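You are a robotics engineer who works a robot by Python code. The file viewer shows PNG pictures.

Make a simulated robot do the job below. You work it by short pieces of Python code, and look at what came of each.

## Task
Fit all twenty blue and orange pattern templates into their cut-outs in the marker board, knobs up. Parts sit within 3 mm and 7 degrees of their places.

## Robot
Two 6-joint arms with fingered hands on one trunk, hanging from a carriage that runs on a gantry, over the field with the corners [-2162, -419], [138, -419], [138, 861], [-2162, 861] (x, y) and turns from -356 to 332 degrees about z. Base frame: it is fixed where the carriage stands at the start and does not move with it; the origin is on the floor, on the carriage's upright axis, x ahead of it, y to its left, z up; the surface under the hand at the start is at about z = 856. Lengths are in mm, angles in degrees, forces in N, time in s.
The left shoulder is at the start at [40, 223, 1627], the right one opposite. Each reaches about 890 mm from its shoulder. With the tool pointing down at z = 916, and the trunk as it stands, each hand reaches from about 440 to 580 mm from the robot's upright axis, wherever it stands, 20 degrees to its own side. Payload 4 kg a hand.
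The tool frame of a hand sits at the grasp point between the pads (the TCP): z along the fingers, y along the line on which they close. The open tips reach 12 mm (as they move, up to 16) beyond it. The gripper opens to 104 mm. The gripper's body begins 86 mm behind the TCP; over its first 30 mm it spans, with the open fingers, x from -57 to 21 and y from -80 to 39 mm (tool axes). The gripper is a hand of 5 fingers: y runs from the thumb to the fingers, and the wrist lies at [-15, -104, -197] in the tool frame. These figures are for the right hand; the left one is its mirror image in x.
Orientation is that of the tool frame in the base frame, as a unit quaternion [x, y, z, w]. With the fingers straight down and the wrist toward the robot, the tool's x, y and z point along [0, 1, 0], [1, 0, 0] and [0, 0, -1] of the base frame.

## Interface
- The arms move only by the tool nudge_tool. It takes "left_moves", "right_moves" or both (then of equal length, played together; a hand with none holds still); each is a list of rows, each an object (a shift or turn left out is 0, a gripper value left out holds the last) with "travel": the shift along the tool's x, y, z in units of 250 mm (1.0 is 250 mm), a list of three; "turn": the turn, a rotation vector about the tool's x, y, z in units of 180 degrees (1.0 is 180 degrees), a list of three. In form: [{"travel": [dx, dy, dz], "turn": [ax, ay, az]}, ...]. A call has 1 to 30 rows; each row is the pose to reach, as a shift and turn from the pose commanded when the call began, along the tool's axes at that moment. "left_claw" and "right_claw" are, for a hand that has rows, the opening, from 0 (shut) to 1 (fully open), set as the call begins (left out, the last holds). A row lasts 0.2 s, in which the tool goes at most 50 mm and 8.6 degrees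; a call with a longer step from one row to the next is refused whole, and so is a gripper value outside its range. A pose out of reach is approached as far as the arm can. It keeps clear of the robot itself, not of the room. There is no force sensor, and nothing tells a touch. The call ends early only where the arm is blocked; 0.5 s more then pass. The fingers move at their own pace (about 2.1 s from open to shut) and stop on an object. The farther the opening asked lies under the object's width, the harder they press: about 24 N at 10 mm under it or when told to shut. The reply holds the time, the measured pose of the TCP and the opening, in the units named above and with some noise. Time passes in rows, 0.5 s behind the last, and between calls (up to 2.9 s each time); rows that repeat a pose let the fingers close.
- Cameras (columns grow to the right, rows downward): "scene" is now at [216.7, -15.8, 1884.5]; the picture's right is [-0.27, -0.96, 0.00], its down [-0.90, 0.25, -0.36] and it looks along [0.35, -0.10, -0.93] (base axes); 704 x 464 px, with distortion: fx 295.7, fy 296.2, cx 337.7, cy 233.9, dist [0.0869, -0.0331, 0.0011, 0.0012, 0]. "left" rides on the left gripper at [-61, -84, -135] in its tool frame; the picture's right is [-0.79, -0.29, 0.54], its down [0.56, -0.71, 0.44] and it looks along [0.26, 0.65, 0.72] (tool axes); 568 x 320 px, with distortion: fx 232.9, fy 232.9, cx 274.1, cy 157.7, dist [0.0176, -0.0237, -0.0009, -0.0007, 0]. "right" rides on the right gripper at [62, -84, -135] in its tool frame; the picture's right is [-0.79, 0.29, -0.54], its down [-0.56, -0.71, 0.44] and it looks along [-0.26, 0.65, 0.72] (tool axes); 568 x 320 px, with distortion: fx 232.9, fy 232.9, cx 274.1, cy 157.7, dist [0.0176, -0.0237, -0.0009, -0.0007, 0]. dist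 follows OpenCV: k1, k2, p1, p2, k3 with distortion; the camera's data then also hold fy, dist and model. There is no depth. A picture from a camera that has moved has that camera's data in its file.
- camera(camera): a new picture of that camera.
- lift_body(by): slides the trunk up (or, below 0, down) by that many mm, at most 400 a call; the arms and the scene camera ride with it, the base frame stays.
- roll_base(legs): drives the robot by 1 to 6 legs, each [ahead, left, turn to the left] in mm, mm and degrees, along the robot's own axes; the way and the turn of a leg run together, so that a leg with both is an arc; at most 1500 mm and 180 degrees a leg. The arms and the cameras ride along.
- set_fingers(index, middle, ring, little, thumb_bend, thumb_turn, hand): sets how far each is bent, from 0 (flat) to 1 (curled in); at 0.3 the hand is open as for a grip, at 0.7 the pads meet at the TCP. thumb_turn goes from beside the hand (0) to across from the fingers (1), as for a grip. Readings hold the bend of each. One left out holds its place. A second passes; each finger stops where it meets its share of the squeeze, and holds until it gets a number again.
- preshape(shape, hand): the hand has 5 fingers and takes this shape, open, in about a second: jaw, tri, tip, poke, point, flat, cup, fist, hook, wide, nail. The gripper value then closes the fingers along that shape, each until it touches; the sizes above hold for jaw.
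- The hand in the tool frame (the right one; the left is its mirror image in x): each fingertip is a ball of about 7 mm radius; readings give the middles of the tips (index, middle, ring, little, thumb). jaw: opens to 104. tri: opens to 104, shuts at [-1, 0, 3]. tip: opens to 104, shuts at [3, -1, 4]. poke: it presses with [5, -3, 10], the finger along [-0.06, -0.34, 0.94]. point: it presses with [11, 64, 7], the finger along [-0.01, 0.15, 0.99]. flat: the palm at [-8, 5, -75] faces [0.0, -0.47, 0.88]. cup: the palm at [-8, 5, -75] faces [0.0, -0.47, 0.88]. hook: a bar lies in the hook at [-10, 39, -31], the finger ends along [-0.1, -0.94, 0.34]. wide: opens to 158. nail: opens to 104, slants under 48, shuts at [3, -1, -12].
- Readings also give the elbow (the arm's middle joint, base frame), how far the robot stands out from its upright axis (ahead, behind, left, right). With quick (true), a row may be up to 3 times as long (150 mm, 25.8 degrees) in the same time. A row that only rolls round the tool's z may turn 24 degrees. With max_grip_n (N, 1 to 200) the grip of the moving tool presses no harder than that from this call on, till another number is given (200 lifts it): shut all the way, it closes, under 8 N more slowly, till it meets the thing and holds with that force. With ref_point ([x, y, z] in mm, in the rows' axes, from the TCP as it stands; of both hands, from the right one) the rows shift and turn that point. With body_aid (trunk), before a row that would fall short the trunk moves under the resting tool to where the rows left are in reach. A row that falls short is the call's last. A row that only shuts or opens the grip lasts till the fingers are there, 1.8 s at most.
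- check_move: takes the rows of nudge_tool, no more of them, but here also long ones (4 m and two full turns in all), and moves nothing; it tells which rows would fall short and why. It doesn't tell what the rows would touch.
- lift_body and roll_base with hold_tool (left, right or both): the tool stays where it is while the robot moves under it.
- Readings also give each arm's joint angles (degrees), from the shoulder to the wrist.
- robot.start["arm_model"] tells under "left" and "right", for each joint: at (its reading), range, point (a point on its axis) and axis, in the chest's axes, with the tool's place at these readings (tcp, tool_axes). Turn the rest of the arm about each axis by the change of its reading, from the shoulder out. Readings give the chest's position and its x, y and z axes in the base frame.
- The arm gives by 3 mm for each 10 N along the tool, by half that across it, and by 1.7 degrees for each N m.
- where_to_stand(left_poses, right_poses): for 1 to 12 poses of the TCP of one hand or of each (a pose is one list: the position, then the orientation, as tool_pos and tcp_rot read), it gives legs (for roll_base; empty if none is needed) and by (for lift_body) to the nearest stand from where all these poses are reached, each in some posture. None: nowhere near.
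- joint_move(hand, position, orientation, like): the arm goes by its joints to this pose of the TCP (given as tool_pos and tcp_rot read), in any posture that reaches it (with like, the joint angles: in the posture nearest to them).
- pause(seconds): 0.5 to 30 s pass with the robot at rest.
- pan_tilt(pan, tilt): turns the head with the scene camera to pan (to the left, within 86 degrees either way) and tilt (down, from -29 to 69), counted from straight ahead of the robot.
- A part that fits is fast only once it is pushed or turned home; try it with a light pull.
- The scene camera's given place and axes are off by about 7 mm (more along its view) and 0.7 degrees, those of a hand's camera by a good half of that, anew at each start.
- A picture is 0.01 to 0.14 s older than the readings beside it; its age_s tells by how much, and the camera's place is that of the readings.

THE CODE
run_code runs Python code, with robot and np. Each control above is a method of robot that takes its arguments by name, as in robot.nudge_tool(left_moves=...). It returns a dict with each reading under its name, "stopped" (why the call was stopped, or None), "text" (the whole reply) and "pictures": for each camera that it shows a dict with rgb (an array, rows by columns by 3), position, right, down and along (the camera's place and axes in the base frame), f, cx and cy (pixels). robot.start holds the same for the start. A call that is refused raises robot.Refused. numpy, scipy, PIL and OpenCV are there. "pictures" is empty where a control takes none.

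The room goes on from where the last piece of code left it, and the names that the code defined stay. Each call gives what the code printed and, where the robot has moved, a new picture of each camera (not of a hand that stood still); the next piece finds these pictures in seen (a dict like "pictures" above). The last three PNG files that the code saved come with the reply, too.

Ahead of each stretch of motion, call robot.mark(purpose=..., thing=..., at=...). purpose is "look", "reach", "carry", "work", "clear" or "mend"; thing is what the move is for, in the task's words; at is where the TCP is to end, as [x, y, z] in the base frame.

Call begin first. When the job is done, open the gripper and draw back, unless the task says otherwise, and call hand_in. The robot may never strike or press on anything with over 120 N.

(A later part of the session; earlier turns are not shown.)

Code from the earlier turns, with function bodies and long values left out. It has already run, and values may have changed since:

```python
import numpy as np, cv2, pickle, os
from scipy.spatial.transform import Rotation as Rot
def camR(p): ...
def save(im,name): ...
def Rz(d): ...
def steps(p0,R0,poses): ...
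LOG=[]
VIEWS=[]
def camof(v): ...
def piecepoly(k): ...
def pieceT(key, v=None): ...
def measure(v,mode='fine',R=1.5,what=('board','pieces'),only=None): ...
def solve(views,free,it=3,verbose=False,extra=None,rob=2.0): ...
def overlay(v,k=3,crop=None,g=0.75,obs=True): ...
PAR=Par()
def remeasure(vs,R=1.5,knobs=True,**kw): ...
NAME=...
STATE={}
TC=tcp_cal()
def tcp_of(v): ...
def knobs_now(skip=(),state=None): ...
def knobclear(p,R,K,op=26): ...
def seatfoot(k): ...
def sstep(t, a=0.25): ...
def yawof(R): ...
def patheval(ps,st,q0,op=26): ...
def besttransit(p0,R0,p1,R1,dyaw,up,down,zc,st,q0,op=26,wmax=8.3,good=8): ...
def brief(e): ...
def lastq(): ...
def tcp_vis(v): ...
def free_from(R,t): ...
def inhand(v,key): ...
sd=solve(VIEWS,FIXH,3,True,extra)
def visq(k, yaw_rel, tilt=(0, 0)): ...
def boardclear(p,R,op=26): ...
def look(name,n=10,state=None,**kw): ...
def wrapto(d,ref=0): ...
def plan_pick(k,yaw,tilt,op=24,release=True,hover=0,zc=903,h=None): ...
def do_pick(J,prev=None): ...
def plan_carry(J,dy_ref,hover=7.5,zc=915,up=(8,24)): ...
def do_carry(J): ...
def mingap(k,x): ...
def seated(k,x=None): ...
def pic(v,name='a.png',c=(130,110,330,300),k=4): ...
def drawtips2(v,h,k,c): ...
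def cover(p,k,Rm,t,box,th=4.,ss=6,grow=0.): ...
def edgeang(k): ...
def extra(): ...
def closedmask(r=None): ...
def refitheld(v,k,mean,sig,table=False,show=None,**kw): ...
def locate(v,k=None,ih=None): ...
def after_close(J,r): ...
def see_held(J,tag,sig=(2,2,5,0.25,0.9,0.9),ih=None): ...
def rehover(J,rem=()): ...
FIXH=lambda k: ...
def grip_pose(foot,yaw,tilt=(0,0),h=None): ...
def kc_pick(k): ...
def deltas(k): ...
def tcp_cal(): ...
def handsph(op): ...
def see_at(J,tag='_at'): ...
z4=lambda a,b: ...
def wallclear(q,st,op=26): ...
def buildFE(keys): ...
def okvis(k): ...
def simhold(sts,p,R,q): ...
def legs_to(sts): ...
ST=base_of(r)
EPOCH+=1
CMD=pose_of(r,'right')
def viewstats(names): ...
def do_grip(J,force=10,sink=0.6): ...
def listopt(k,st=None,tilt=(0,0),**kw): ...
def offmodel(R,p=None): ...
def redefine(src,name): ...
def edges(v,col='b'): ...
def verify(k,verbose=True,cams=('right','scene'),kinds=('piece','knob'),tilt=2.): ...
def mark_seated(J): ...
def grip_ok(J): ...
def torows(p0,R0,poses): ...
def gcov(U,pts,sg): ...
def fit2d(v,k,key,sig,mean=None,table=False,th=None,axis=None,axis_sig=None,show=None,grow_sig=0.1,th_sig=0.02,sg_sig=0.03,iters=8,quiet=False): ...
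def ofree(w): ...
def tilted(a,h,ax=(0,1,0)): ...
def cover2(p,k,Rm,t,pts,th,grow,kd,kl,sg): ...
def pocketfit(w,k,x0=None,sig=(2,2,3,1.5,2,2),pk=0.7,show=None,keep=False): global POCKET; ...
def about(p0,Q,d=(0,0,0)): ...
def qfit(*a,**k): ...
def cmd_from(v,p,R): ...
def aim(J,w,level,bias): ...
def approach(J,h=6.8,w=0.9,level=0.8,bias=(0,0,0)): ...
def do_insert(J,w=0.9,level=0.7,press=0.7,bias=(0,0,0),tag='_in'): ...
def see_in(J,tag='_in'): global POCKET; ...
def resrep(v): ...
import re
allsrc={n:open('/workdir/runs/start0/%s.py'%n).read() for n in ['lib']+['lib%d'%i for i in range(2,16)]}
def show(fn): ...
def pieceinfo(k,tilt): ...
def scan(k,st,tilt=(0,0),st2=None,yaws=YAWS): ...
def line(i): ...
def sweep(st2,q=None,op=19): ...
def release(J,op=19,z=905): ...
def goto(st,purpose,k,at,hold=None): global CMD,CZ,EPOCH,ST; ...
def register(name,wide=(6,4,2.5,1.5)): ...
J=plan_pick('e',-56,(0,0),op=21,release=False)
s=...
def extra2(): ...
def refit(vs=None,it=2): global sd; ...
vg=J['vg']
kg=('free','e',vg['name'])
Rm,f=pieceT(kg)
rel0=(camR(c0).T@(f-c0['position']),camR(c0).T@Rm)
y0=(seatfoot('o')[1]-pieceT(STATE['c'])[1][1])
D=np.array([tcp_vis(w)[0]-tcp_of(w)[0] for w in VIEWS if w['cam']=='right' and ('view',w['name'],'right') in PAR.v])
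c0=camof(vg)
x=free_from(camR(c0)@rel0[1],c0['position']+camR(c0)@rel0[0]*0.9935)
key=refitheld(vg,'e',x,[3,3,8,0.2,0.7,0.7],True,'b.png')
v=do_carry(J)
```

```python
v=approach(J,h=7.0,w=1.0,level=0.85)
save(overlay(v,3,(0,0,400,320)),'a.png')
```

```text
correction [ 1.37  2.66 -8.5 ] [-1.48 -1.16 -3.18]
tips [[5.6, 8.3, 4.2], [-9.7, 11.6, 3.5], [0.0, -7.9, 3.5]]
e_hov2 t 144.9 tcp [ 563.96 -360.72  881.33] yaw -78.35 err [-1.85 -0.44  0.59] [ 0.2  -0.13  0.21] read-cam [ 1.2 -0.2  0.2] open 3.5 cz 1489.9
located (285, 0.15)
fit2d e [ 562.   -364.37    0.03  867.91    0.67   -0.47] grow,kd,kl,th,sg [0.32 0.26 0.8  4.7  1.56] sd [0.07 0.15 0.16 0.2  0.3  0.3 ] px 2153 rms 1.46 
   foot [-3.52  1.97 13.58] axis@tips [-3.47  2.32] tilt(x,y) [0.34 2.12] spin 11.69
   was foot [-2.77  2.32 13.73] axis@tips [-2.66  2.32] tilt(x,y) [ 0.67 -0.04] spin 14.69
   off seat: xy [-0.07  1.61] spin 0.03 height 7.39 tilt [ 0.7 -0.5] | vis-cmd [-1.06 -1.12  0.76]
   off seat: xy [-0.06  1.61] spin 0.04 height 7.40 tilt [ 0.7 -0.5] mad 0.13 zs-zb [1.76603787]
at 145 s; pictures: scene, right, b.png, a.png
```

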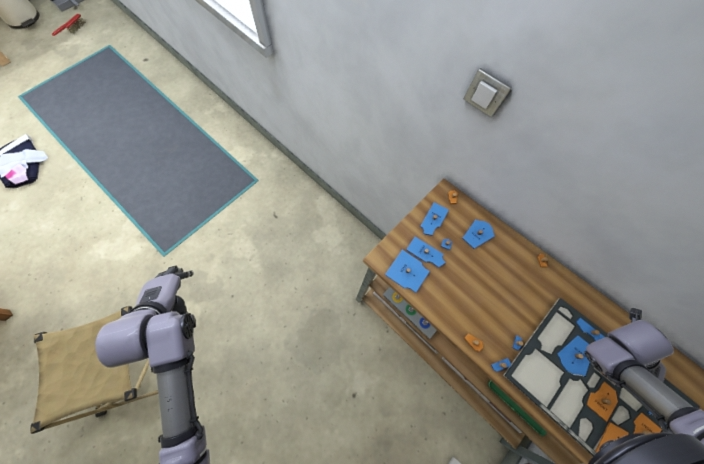

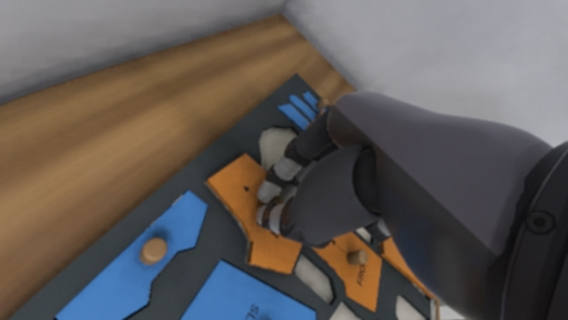

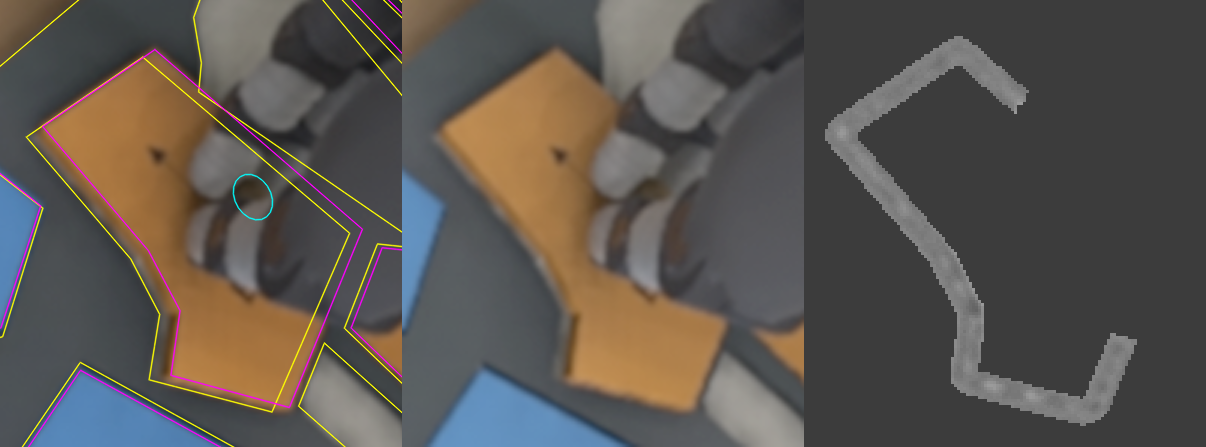

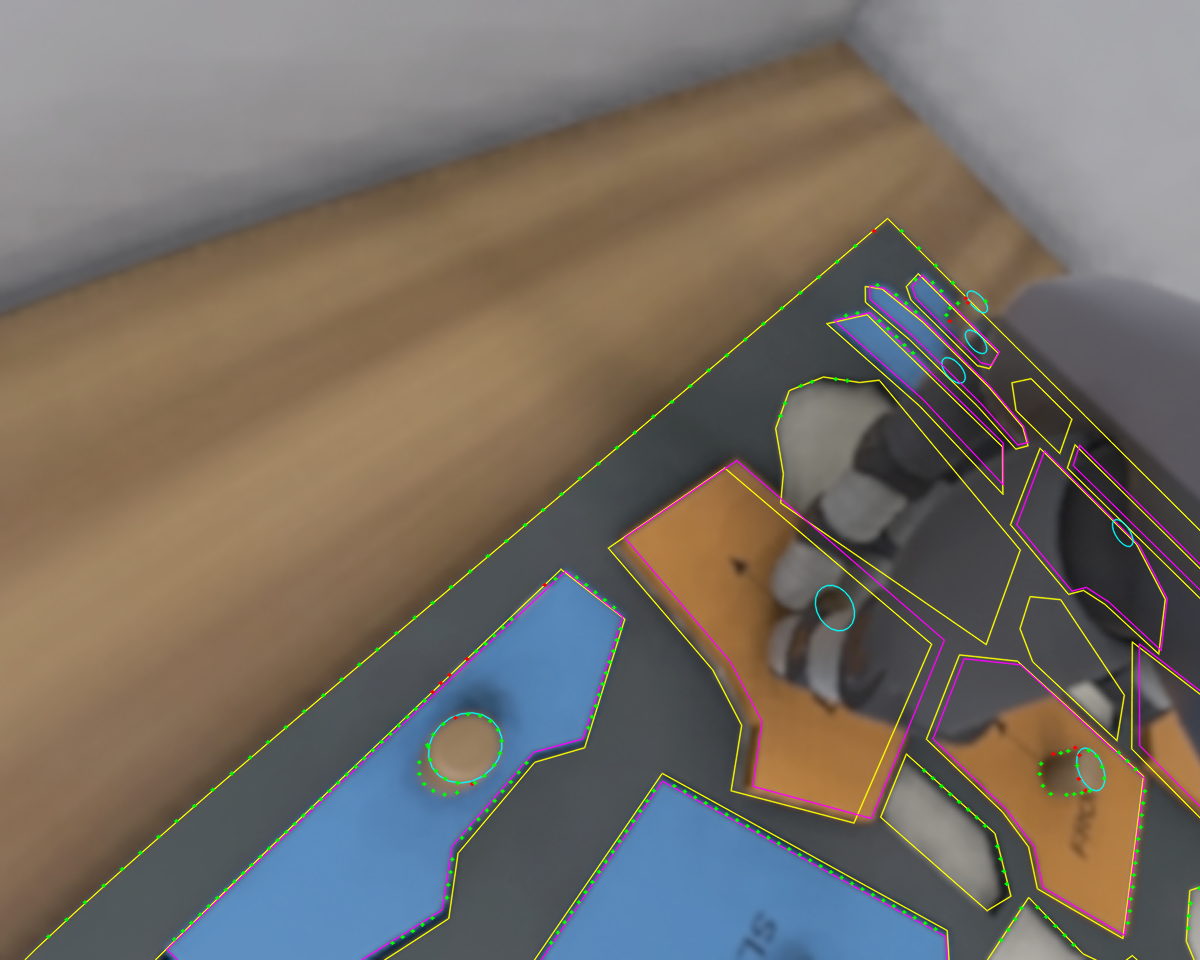

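```python
v=do_insert(J,w=1.0,level=0.7,press=0.7)
save(overlay(v,3,(0,0,400,320)),'a.png')
```

```text
correction [ 0.14 -1.5  -7.45] [-0.47  0.33 -0.04]
tips [[5.6, 8.3, 4.2], [-9.7, 11.6, 3.5], [-0.8, -8.0, 3.5]]
e_in t 146.0 tcp [ 564.76 -363.43  874.66] yaw -78.68 err [-1.19 -1.65  2.07] [ 0.08  0.26 -0.12] read-cam [ 1.8  1.9 -0.5] open 3.7 cz 1490.0
(289, 0.13) hand over target [ 0.55 -0.35  0.24]
e_in e xy [ 0.3  -0.49] spin -0.20 top 2.34 tilt [0.1 0.5] corners 2.0..2.7 gap 0.54 sd [0.1 0.2 0.1 0.2 0.4 0.4] grow 0.31 rms 1.13 
   foot [-3.7   2.08 13.27] axis@tips [-3.6   2.44] tilt(x,y) [0.61 2.18] spin 11.50
at 146 s; pictures: scene, right, b.png, a.png
```

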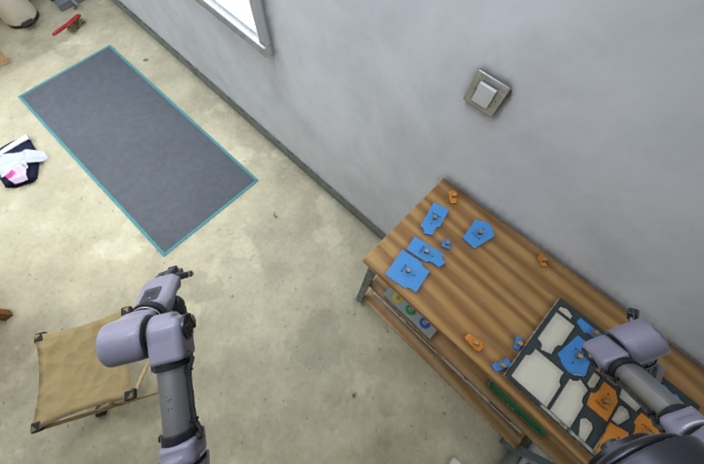

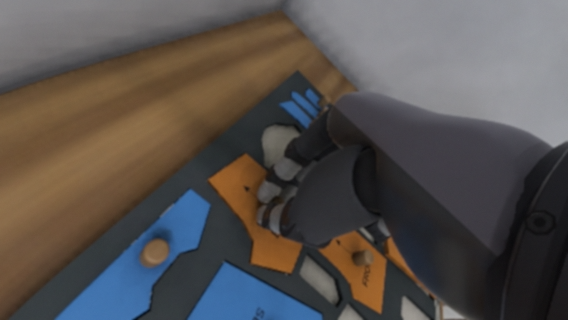

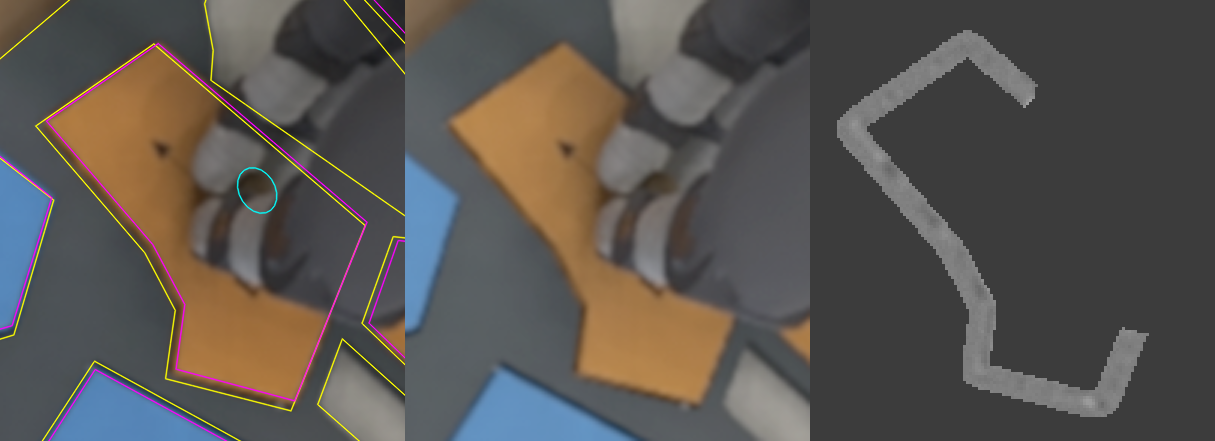

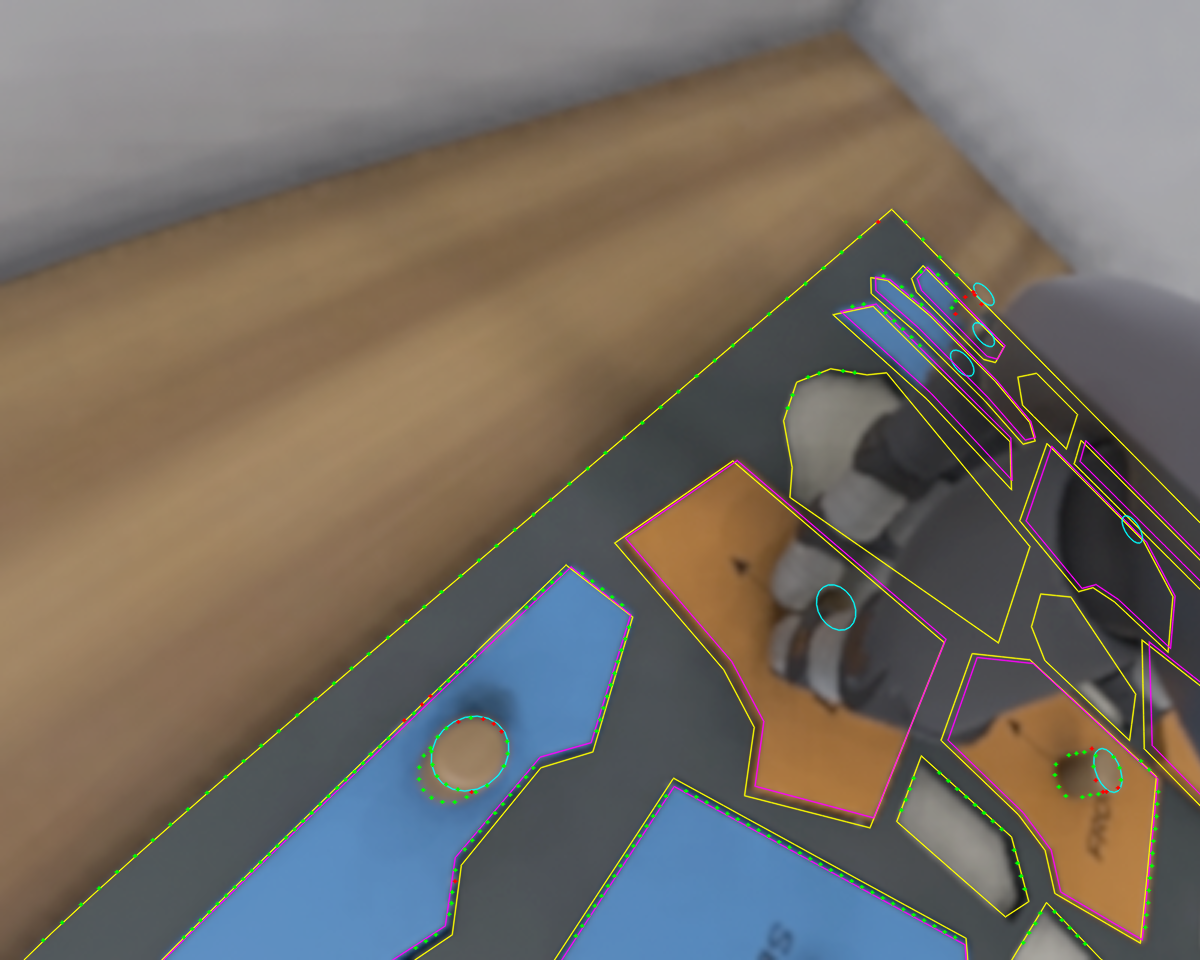

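```python
mark_seated(J); pocketfit(v,'b',pk=0.3)
src='''
def offmodel(R,p=None):
    vs=[v for v in VIEWS if 'cmd' in v and '_in' not in v['name'] and '_grip' not in v['name'] and len(v['obs'])]
    eps=sorted({v['epoch'] for v in vs}|{EPOCH}); A_=[];b=[]
    def row(R,p,ep):
        r=np.zeros((3,3+6*len(eps))); r[:,:3]=R; j=3+6*eps.index(ep); r[:,j:j+3]=np.eye(3)
        if p is not None: r[:,j+3:j+6]=np.eye(3)*(p[1]+200)/300
        return r
    for v in vs: A_.append(row(v['cmd'][1],v['cmd'][0],v['epoch'])); b.append(tcp_vis(v)[0]-v['cmd'][0])
    A_=np.vstack(A_);b=np.concatenate(b); x=np.linalg.solve(A_.T@A_+np.diag([0.1,0.1,3]+([0.05]*3+[1.0]*3)*len(eps)),A_.T@b)
    return row(R,p,EPOCH)@x
def plan_pick(k,yaw,tilt,op=19,release=True,hover=0,zc=905,h=None):
    foot=pieceT(STATE[k])[1]; pg,Rg=grip_pose(foot,yaw,tilt,h); pc=pg-offmodel(Rg,pg)+[0,0,hover]
    dy=(yaw-ST[2])-wrapto(yawof(CMD[1])-ST[2],-30)
    ps,e=besttransit(*CMD,pc,Rg,dy,[10,24] if release else [],[26,10,2,0] if hover<5 else [8,0],zc,ST,lastq(),op=19)
    K=knobs_now((k,)); Kc=K[np.linalg.norm(K[:,:2]-CMD[0][:2],axis=1)>8]
    print(k,NAME[k],'dyaw',round(dy),brief(e),'knobs %.1f'%min(knobclear(p,R,Kc,19) for p,R in ps),'board %.1f'%boardclear(pg+[0,0,hover],Rg,19),'vis',visq(k,yaw-PAR[STATE[k]][2],tilt),'off',offmodel(Rg,pg).round(1))
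    if release: ps=[(CMD[0]+[0,0,1.5],CMD[1])]+ps
    return dict(k=k,yaw=yaw,tilt=tilt,op=op,ps=ps,e=e,pg=pg,release=release,h=h)
def plan_carry(J,dy_ref,hover=8.5,zc=917,up=(8,24)):
    k=J['k']; ih=J['ih0']; t,Rv=tcp_vis(J['vg'])
    x=free_from(Rv@ih[1],t); R1=Rz(-x[2])@CMD[1]; p1=seatfoot(k)-Rz(-x[2])@Rv@ih[0]; J['pt']=p1; p1=p1-offmodel(R1,p1)+[0,0,hover]
    dy=wrapto(-x[2],dy_ref); ps,e=besttransit(*CMD,p1,R1,dy,list(up),[19,6,0],zc,ST,lastq(),op=11)
    K=knobs_now((k,)); print(k,'dyaw',round(dy,1),'to yaw',round(yawof(R1)),brief(e),'knobs at seat %.1f'%knobclear(J['pt'],R1,K,19)); J['ps']=ps; J['e']=e
'''
open('/workdir/runs/start0/lib15.py','a').write(src); exec(src)
for w in VIEWS:
    if w.get('epoch')==EPOCH and 'cmd' in w: print(w['name'],(tcp_vis(w)[0]-w['cmd'][0]).round(1),offmodel(w['cmd'][1],w['cmd'][0]).round(1))
for k in 'fcja':
    s,turn=scan(k,ST,yaws=np.arange(-110,11,5.)); print(k,[(int(y),int(x)) for y,x in zip(np.arange(-110,11,5.),s) if x>3])
for y in (-55,-50): J2=plan_pick('f',y,(0,0))
```

```text
e_in b xy [ 0.54 -0.23] spin -0.59 top 3.23 tilt [0.4 1.3] corners 2.7..3.7 gap 0.21 sd [0.  0.1 0.  0.5 0.4 0.8] grow 0.12 rms 1.25 
B0 [0.3 0.1 0.9] [-0.3 -0.4  1. ]
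e_at [-0.3  0.5  2. ] [-0.1  0.2  1.5]
e_grip [1.5 0.7 3.7] [-0.1  0.1  1.5]
e_hov [-0.9 -1.8  0.3] [-0.7 -1.1  0.7]
e_hov2 [-1.1 -1.1  0.8] [-0.8 -1.1  0.7]
e_in [-0.5 -1.5  1.7] [-0.8 -1.1  0.7]
f [(-60, 9), (-55, 11), (-50, 11), (-45, 10), (-40, 7)]
c [(-40, 5), (-35, 12), (-30, 18), (-25, 19), (-20, 18), (-15, 17), (-10, 15), (-5, 14), (0, 13), (5, 12), (10, 11)]
j [(-70, 8), (-65, 11), (-60, 13), (-55, 13), (-50, 13), (-45, 12), (-40, 9), (-35, 6)]
a [(-105, 4), (-100, 8), (-95, 12), (-90, 16), (-85, 19), (-80, 16), (-75, 10), (-70, 4)]
f blue SLEEVE (2) dyaw 24 {'score': 15.6, 'm': 15.6, 'w': 50.6, 'dq': 7.2, 'n': 18, 'b': (0, 0)} knobs 20.4 board 231.5 vis (0.13, 56) off [-0.1  0.3  1.6]
f blue SLEEVE (2) dyaw 29 {'score': 16.5, 'm': 16.5, 'w': 48.4, 'dq': 6.8, 'n': 18, 'b': (0, 0)} knobs 20.3 board 232.0 vis (0.13, 56) off [0.  0.4 1.6]
at 146 s; pictures: none, as the robot has not moved
```

```python
J=plan_pick('f',-53,(0,0))
v=do_pick(J,'e')
save(overlay(v,3,(0,0,400,320)),'a.png')
```

```text
f blue SLEEVE (2) dyaw 26 {'score': 16.5, 'm': 16.5, 'w': 49.7, 'dq': 6.9, 'n': 18, 'b': (0, 0)} knobs 20.3 board 232.3 vis (0.13, 56) off [-0.   0.3  1.6]
f_at t 150.1 tcp [639.93  92.57 868.36] yaw -53.02 err [-1.72  1.89  1.38] [ 0.1   0.04 -0.02] read-cam [1.4 1.1 0.2] open 19.1 cz 1489.9
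(87, 0.31) template moved by [-0.05  0.07 -0.01] hand off by (tool) [ 0.52 -0.07  1.5 ] vis-cmd [0.3  0.76 0.11]
at 150 s; pictures: scene, right, a.png
```

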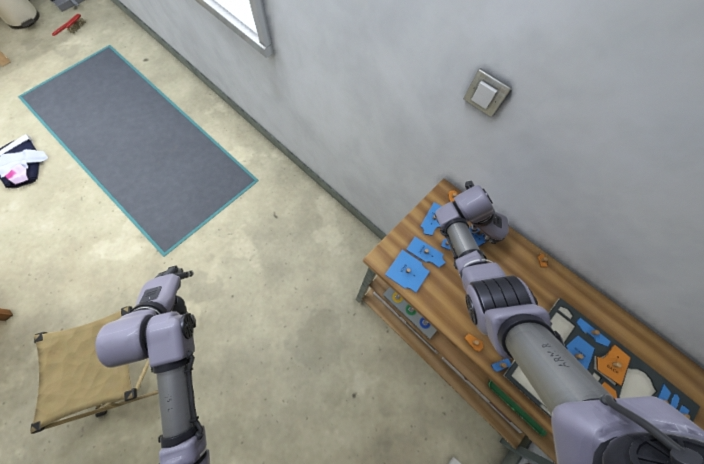

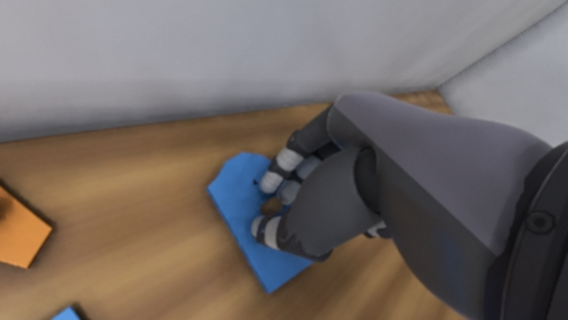

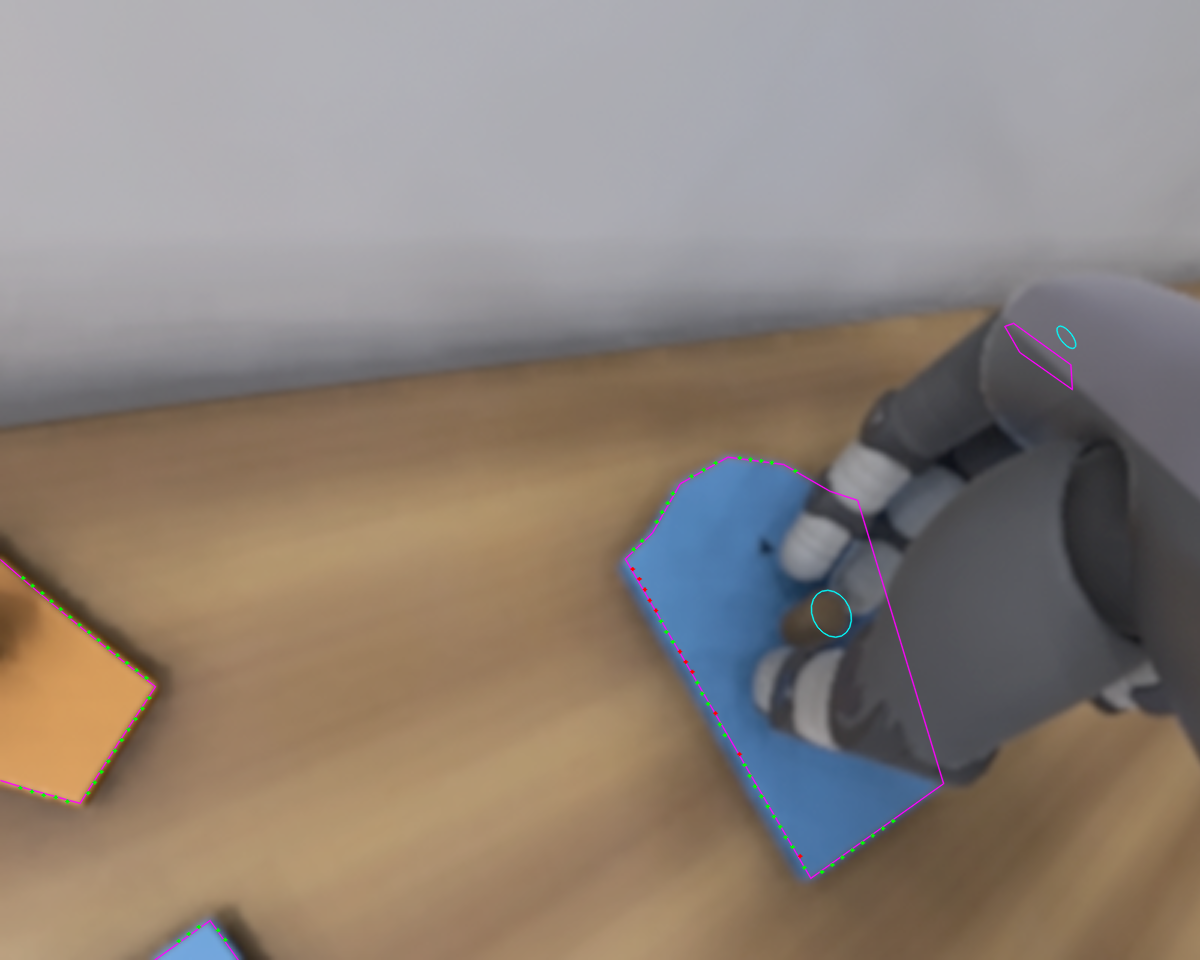

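```python
v=do_grip(J); grip_ok(J); plan_carry(J,4)
save(overlay(v,3,(0,0,400,320)),'a.png')
```

```text
tips [[5.9, 8.2, 3.8], [-10.3, 8.4, 4.4], [0.1, -11.8, 3.5]] open 3.6
f_grip t 151.2 tcp [640.07  92.14 868.48] yaw -53.03 err [-1.58  1.47  1.5 ] [ 0.09  0.01 -0.03] read-cam [1.4 1.2 0.3] open 3.6 cz 1489.9
located (34, 0.04)
held f [638.85  90.61  -4.2  854.21   0.91   0.03] sd [0.04 0.07 0.11 0.08 0.19 0.15] n 58 rms 0.26 | scene n 34 mad 0.04 
   foot [-2.94 -1.64 13.47] axis@tips [-3.02 -1.52] tilt(x,y) [-0.46  0.72] spin 41.18
fit2d f [638.81  90.7   -4.   854.36   0.29  -0.08] grow,kd,kl,th,sg [0.31 0.24 0.7  4.7  1.53] sd [0.03 0.13 0.08 0.17 0.18 0.13] px 2446 rms 1.44 
   foot [-2.92 -1.74 13.31] axis@tips [-2.94 -1.71] tilt(x,y) [-0.17  0.16] spin 40.98
   shift on closing [-1.09  0.9 ] spin 0.4 vis-cmd [0.52 0.38 0.7 ]
f dyaw 4.0 to yaw -49 {'score': 0.2, 'm': 0.2, 'w': 7.3, 'dq': 8.7, 'n': 19, 'b': (80, 0)} knobs at seat 14.4
at 151 s; pictures: scene, right, b.png, a.png
```

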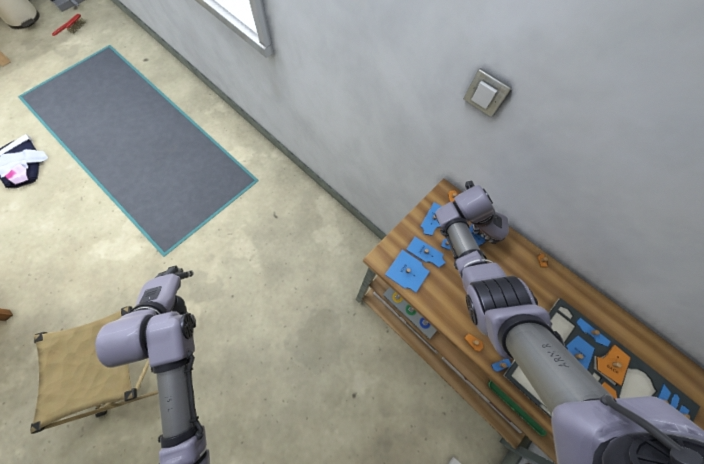

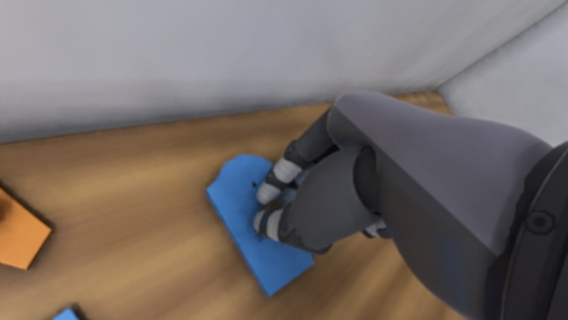

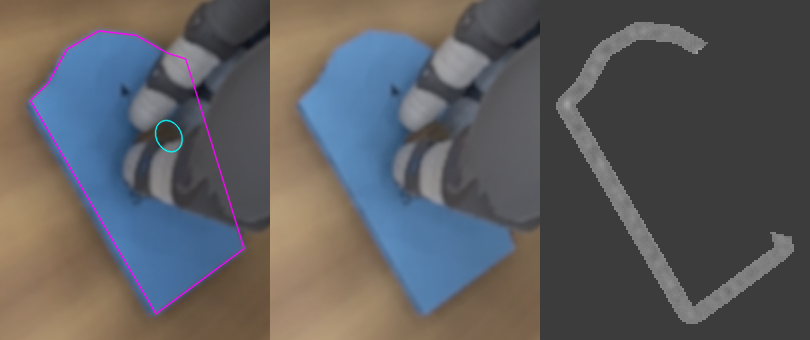

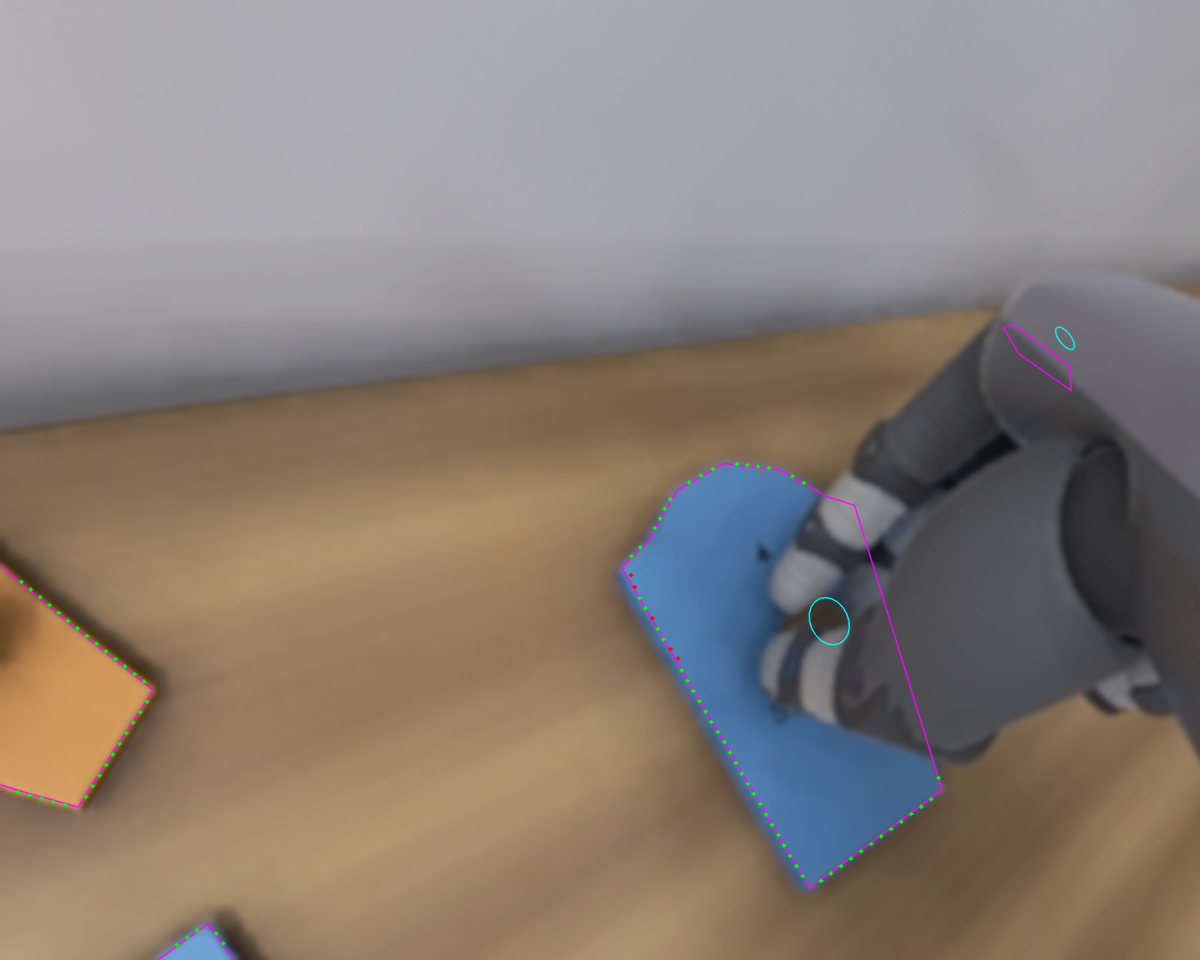

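```python
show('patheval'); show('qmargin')
src='''
def transit(p0,R0,p1,R1,dyaw,up,down,zc,bulge=0.,vmax=46.,wmax=8.3,ylead=0.,ydip=0.):
    T0=R0; T1=Rz(-dyaw)@R1; rv=Rot.from_matrix(T1@T0.T).as_rotvec()
    za=p0[2]+(up[-1] if len(up) else 0); zb_=p1[2]+(down[0] if len(down) else 0)
    d=(p1-p0)[:2]; L=np.linalg.norm(d); nr=np.array([d[1],-d[0]])/max(L,1e-6); nr*=np.sign(nr[0]+1e-9)
    for n in range(2,80):
        t=np.arange(1,n+1)/n; s=sstep(t,min(0.5,2.2/n)); mid=[]
        for ti,si in zip(t,s):
            e=min(1,min(ti,1-ti)*n/2.); e=e*(2-e); zl=za+(zb_-za)*si
            xy=p0[:2]+d*si+nr*bulge*4*si*(1-si); sy=si+ylead*si*(1-si)
            mid.append((np.r_[xy,zl+max(0,zc-zl)*e],Rz(dyaw*sy+ydip*4*si*(1-si))@Rot.from_rotvec(rv*si).as_matrix()@T0))
        ps=[(p0+[0,0,h],R0) for h in up]+mid+[(p1+[0,0,h],R1) for h in down[1:]]
        m=steps(p0,R0,ps).max(0)
        if m[0]<=vmax and m[1]<=wmax: return ps
def besttransit(p0,R0,p1,R1,dyaw,up,down,zc,st,q0,op=26,wmax=8.3,good=8):
    best=None
    for b,yd in sorted([(b,yd) for b in (0,25,-25,50,-50,-80,80) for yd in (0,8,-8,16,-16,26,-26)],key=lambda a:abs(a[0])/25+abs(a[1])/9):
        ps=transit(p0,R0,p1,R1,dyaw,up,down,zc,b,wmax=wmax,ydip=yd); e=patheval(ps,st,q0,op); e['b']=(b,yd)
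        if best is None or e['score']>best[1]['score']+1.0: best=(ps,e)
        if best[1]['score']>=good: break
    return best
'''
open('/workdir/runs/start0/lib15.py','a').write(src); exec(src)
plan_carry(J,4)
e=J['e']; print({k:(np.round(x,1) if k!='q' else None) for k,x in e.items()})
plan_carry(J,4,zc=910)
```

```text
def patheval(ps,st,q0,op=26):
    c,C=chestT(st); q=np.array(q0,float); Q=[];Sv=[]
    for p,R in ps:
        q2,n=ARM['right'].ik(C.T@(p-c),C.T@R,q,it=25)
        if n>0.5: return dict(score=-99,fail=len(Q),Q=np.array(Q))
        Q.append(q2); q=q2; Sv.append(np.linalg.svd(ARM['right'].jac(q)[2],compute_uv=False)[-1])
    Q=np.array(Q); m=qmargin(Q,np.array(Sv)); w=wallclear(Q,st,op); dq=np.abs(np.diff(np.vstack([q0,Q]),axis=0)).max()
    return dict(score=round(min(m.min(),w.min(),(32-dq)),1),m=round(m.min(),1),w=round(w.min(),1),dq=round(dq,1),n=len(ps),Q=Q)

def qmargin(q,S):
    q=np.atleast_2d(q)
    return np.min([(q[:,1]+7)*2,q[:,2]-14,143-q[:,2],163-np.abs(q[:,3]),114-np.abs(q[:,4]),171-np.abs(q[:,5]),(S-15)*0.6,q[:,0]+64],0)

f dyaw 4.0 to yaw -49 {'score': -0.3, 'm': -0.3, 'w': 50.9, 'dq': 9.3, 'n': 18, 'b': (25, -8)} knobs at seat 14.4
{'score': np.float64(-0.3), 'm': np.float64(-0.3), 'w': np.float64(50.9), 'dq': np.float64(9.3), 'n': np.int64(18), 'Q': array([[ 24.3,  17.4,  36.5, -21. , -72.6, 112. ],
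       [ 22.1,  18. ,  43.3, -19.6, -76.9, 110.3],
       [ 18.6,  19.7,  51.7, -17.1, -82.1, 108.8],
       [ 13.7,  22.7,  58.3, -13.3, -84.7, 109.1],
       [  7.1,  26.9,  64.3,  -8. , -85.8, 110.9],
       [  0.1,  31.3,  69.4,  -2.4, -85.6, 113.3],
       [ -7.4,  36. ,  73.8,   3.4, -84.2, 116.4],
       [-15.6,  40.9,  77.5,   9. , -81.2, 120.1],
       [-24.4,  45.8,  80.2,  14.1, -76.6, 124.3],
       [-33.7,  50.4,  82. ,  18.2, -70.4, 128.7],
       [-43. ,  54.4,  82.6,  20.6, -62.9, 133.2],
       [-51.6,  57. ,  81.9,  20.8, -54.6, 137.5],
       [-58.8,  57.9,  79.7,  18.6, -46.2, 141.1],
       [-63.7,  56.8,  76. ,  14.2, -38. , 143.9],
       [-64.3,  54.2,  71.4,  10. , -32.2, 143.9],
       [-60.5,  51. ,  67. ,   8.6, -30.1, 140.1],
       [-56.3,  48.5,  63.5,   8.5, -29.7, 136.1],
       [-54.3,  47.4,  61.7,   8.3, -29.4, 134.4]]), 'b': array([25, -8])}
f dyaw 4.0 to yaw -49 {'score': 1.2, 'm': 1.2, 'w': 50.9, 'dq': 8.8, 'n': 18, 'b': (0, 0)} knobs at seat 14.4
at 151 s; pictures: none, as the robot has not moved
```

```python
am=robot.start['arm_model']['right']; print([j['range'] for j in (am['joints'] if isinstance(am,dict) and 'joints' in am else am)])
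src='''
def plateclear(J,ps):
    k=J['k']; K=knobs_now((k,)); f,Rm=J['ih0']; P=piecepoly(k); out=[]; pp=[CMD]+list(ps); Pc=P.astype(np.float32)
    for (pa,Ra),(pb,Rb) in zip(pp[:-1],pp[1:]):
        m=99
        for s in np.linspace(0,1,9)[1:]:
            p=pa+(pb-pa)*s; R=Rot.from_rotvec(Rot.from_matrix(Rb@Ra.T).as_rotvec()*s).as_matrix()@Ra; t=p+R@f; L=(K+[0,0,14.4]-t)@(R@Rm)
            for l in L:
                dr=-cv2.pointPolygonTest(Pc,(float(l[0]),float(l[1])),True)-6; dz=-l[2]-6
                m=min(m,np.hypot(dr,dz) if dr>0 and dz>0 else max(dr,dz))
        out.append(round(m,1))
    return out
def plan_carry(J,dy_ref,hover=8.5,zc=917,up=(8,24),down=(19,6,0),good=8):
    k=J['k']; ih=J['ih0']; t,Rv=tcp_vis(J['vg'])
    x=free_from(Rv@ih[1],t); R1=Rz(-x[2])@CMD[1]; p1=seatfoot(k)-Rz(-x[2])@Rv@ih[0]; J['pt']=p1; p1=p1-offmodel(R1,p1)+[0,0,hover]
    dy=wrapto(-x[2],dy_ref); ps,e=besttransit(*CMD,p1,R1,dy,list(up),list(down),zc,ST,lastq(),op=11,good=good)
    K=knobs_now((k,)); print(k,'dyaw',round(dy,1),'to yaw',round(yawof(R1)),brief(e),'knobs at seat %.1f'%knobclear(J['pt'],R1,K,19),'plate',min(plateclear(J,ps))); J['ps']=ps; J['e']=e
'''
open('/workdir/runs/start0/lib15.py','a').write(src); exec(src)
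for zc,dn in ((905,(16,6,0)),(902,(15,5,0))):
    plan_carry(J,4,zc=zc,down=dn); print(plateclear(J,J['ps']),J['e']['Q'][:,0].round()[-8:])
print(robot.check_move(right_moves=torows(*CMD,J['ps']))['text'])
```

```text
Traceback (most recent call last):
  File "code130", line 1, in <module>
    am=robot.start['arm_model']['right']; print([j['range'] for j in (am['joints'] if isinstance(am,dict) and 'joints' in am else am)])
                                                 ~^^^^^^^^^
TypeError: string indices must be integers, not 'str'
at 151 s; pictures: none, as the robot has not moved
```

```python
print(str(am)[:1500])
src='''
def plateclear(J,ps):
    k=J['k']; K=knobs_now((k,)); f,Rm=J['ih0']; P=piecepoly(k); out=[]; pp=[CMD]+list(ps); Pc=P.astype(np.float32)
    for (pa,Ra),(pb,Rb) in zip(pp[:-1],pp[1:]):
        m=99
        for s in np.linspace(0,1,9)[1:]:
            p=pa+(pb-pa)*s; R=Rot.from_rotvec(Rot.from_matrix(Rb@Ra.T).as_rotvec()*s).as_matrix()@Ra; t=p+R@f; L=(K+[0,0,14.4]-t)@(R@Rm)
            for l in L:
                dr=-cv2.pointPolygonTest(Pc,(float(l[0]),float(l[1])),True)-6; dz=-l[2]-6
                m=min(m,np.hypot(dr,dz) if dr>0 and dz>0 else max(dr,dz))
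        out.append(round(float(m),1))
    return out
def plan_carry(J,dy_ref,hover=8.5,zc=917,up=(8,24),down=(19,6,0),good=8):
    k=J['k']; ih=J['ih0']; t,Rv=tcp_vis(J['vg'])
    x=free_from(Rv@ih[1],t); R1=Rz(-x[2])@CMD[1]; p1=seatfoot(k)-Rz(-x[2])@Rv@ih[0]; J['pt']=p1; p1=p1-offmodel(R1,p1)+[0,0,hover]
    dy=wrapto(-x[2],dy_ref); ps,e=besttransit(*CMD,p1,R1,dy,list(up),list(down),zc,ST,lastq(),op=11,good=good)
    K=knobs_now((k,)); print(k,'dyaw',round(dy,1),'to yaw',round(yawof(R1)),brief(e),'knobs at seat %.1f'%knobclear(J['pt'],R1,K,19),'plate',min(plateclear(J,ps))); J['ps']=ps; J['e']=e
'''
open('/workdir/runs/start0/lib15.py','a').write(src); exec(src)
print(piecepoly('f').mean(0))
for zc,dn in ((905,(16,6,0)),(902,(15,5,0))):
    plan_carry(J,4,zc=zc,down=dn); print(plateclear(J,J['ps']),J['e']['Q'][:,0].round()[-8:])
print(robot.check_move(right_moves=torows(*CMD,J['ps']))['text'])
```

```text
{'at': [8.72, 9.29, 0.0, 100.89, 8.57, -72.48, 1.84], 'range': [[-66.0, 170.0], [-23.0, 147.0], [0.0, 0.0], [2.0, 144.0], [-164.0, 164.0], [-115.0, 115.0], [-172.0, 172.0]], 'point': [[40.0, -152.3, 0.0], [40.0, -223.0, 0.0], [55.4, -239.7, -100.7], [121.4, -278.6, -331.1], [224.6, -280.3, -326.3], [424.2, -336.5, -255.1], [457.3, -336.5, -299.0]], 'axis': [[0.0, -1.0, 0.0], [-0.9884, 0.0, -0.1516], [0.0, 0.0, 0.0], [-0.0245, -0.9869, 0.1596], [0.9424, 0.0305, 0.3332], [0.0255, -0.9995, 0.0193], [0.6018, 0.0, -0.7986]], 'slides': [False, False, False, False, False, False, False], 'tcp': [528.6, -321.5, -452.3], 'tool_axes': [[0.0001, 1.0, 0.0], [1.0, -0.0001, 0.0], [0.0, 0.0, -1.0]]}
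[18.76263936  0.06271011]
f dyaw 4.0 to yaw -49 {'score': 3.8, 'm': 3.8, 'w': 10.8, 'dq': 8.9, 'n': 19, 'b': (80, -8)} knobs at seat 14.4 plate 10.6
[48.5, 48.5, 49.7, 61.8, 57.6, 19.9, 16.8, 17.0, 17.1, 39.7, 28.9, 10.6, 10.7, 10.6, 10.7, 11.2, 14.9, 14.5, 14.5] [-33. -42. -50. -57. -60. -60. -56. -54.]
f dyaw 4.0 to yaw -49 {'score': 3.6, 'm': 3.6, 'w': 50.9, 'dq': 8.5, 'n': 18, 'b': (0, 0)} knobs at seat 14.4 plate 7.6
[48.5, 48.5, 49.1, 55.3, 72.5, 47.9, 35.2, 35.0, 50.3, 34.4, 7.6, 7.7, 7.6, 7.7, 7.6, 14.7, 14.5, 14.5] [-45. -52. -57. -60. -60. -59. -56. -54.]
every row is in reach
right fingertips at the last pose, as now bent (base frame): [[569.0, -438.0, 878.0], [557.0, -449.0, 878.0], [535.0, -447.0, 938.0], [521.0, -456.0, 944.0], [551.0, -426.0, 879.0]]
at 151 s; pictures: scene
```

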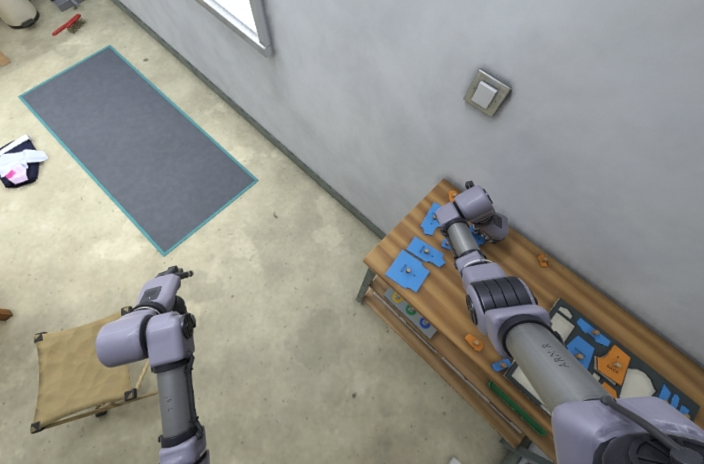

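```python
plan_carry(J,4,zc=905,down=(16,6,0),good=2)
v=do_carry(J); rehover(J)
save(overlay(v,3,(0,0,400,320)),'a.png')
```

```text
f dyaw 4.0 to yaw -49 {'score': 2.7, 'm': 2.7, 'w': 50.9, 'dq': 8.6, 'n': 18, 'b': (0, 0)} knobs at seat 14.4 plate 10.4
tips [[5.9, 8.2, 3.8], [-9.4, 8.2, 4.2], [0.2, -10.3, 1.9]]
f_hov t 155.3 tcp [ 558.81 -436.24  880.24] yaw -48.81 err [-0.05 -0.53 -1.45] [0.1  0.12 0.2 ] read-cam [-0.   1.6  1.9] open 3.7 cz 1489.9
located (196, 0.13)
fit2d f [ 556.11 -438.05   -0.53  867.35    2.3     1.22] grow,kd,kl,th,sg [0.35 0.28 0.8  4.7  1.53] sd [0.05 0.15 0.11 0.2  0.2  0.15] px 2419 rms 1.63 
   foot [-2.89 -0.28 12.99] axis@tips [-2.98  0.09] tilt(x,y) [-0.6   2.35] spin 41.68
   was foot [-2.92 -1.74 13.31] axis@tips [-2.94 -1.71] tilt(x,y) [-0.17  0.16] spin 40.98
   off seat: xy [ 0.97 -1.02] spin -0.53 height 6.81 tilt [2.3 1.2] | vis-cmd [-0.36 -0.68 -1.36]
   off seat: xy [ 0.97 -1.03] spin -0.53 height 6.81 tilt [2.3 1.2] mad 0.12 zs-zb [1.75637645]
at 155 s; pictures: scene, right, b.png, a.png
```

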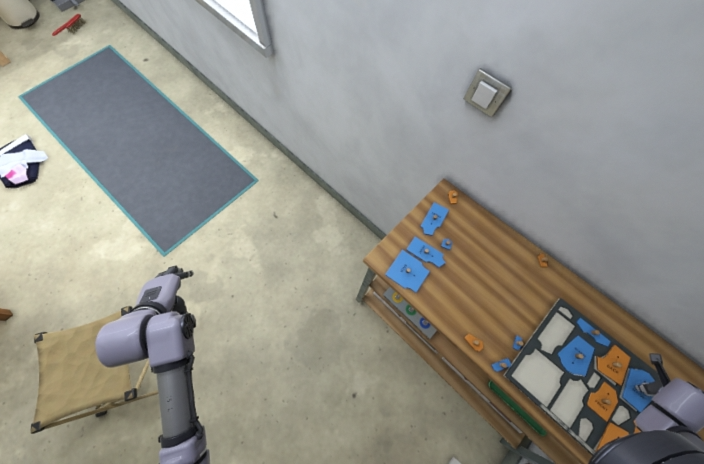

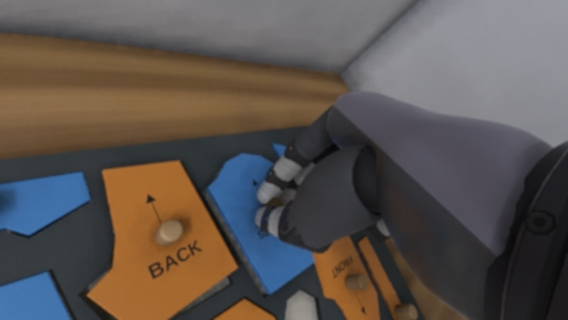

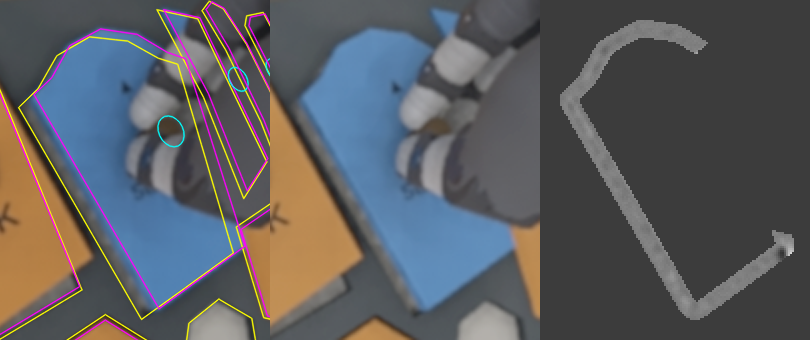

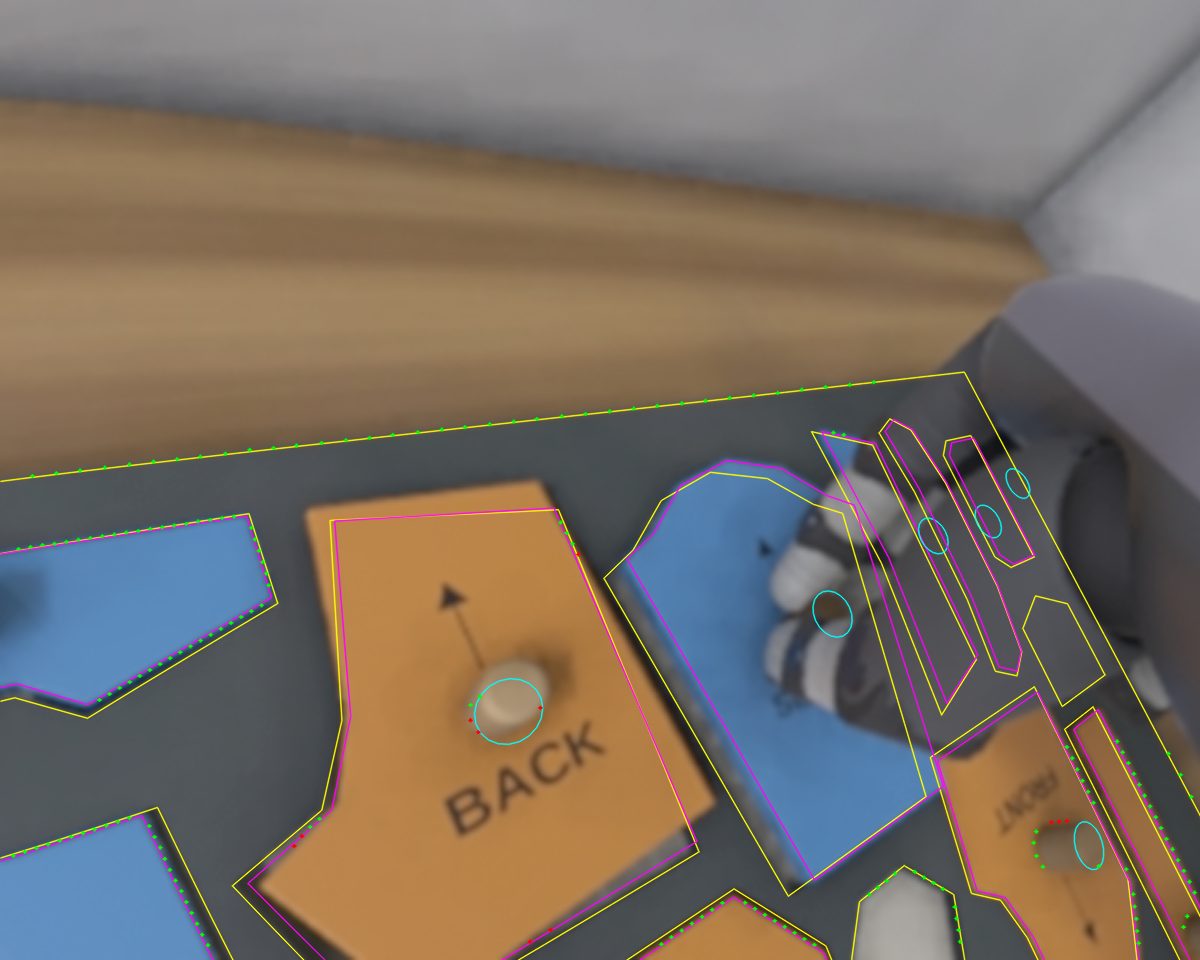

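```python
del v['state']['e']; J['st'].pop('e',None); v['obs']=[S for S in v['obs'] if S['k']!='e']
sf=seatfoot('e'); key=('free','e','f_hov'); x0=np.r_[sf[:2]+[3,1],7,PAR['zb'][0]+6,0,0]; PAR.add(key,x0,[5,5,10,2,3,3]); v['state']['e']=key
base=list(v['obs'])
for RR in (10,7,4,2.5,1.5):
    v['obs']=measure(v,'fine',RR,what=('pieces',),only=['e']); solve([v],lambda kk:kk==key,4,rob=10. if RR>3 else 2.)
print(PAR[key].round(2),(PAR[key][:2]-sf[:2]).round(2),PAR[key][3]-PAR['zb'][0],sum(len(S['E']) for S in v['obs']))
save(overlay(v,3,(0,0,400,320)),'a.png'); v['obs']=base
print([(r['t'],list(r.get('pictures',{}))) for r in LOG[-8:]])
```

```text
[ 565.34 -366.5     6.44  866.33    0.18    0.49] [ 3.3  -0.64] 7.548369234769325 106
[(139.1, []), (140.4, []), (144.3, []), (144.9, []), (146.0, []), (150.1, []), (151.2, []), (155.3, [])]
at 155 s; pictures: a.png
```

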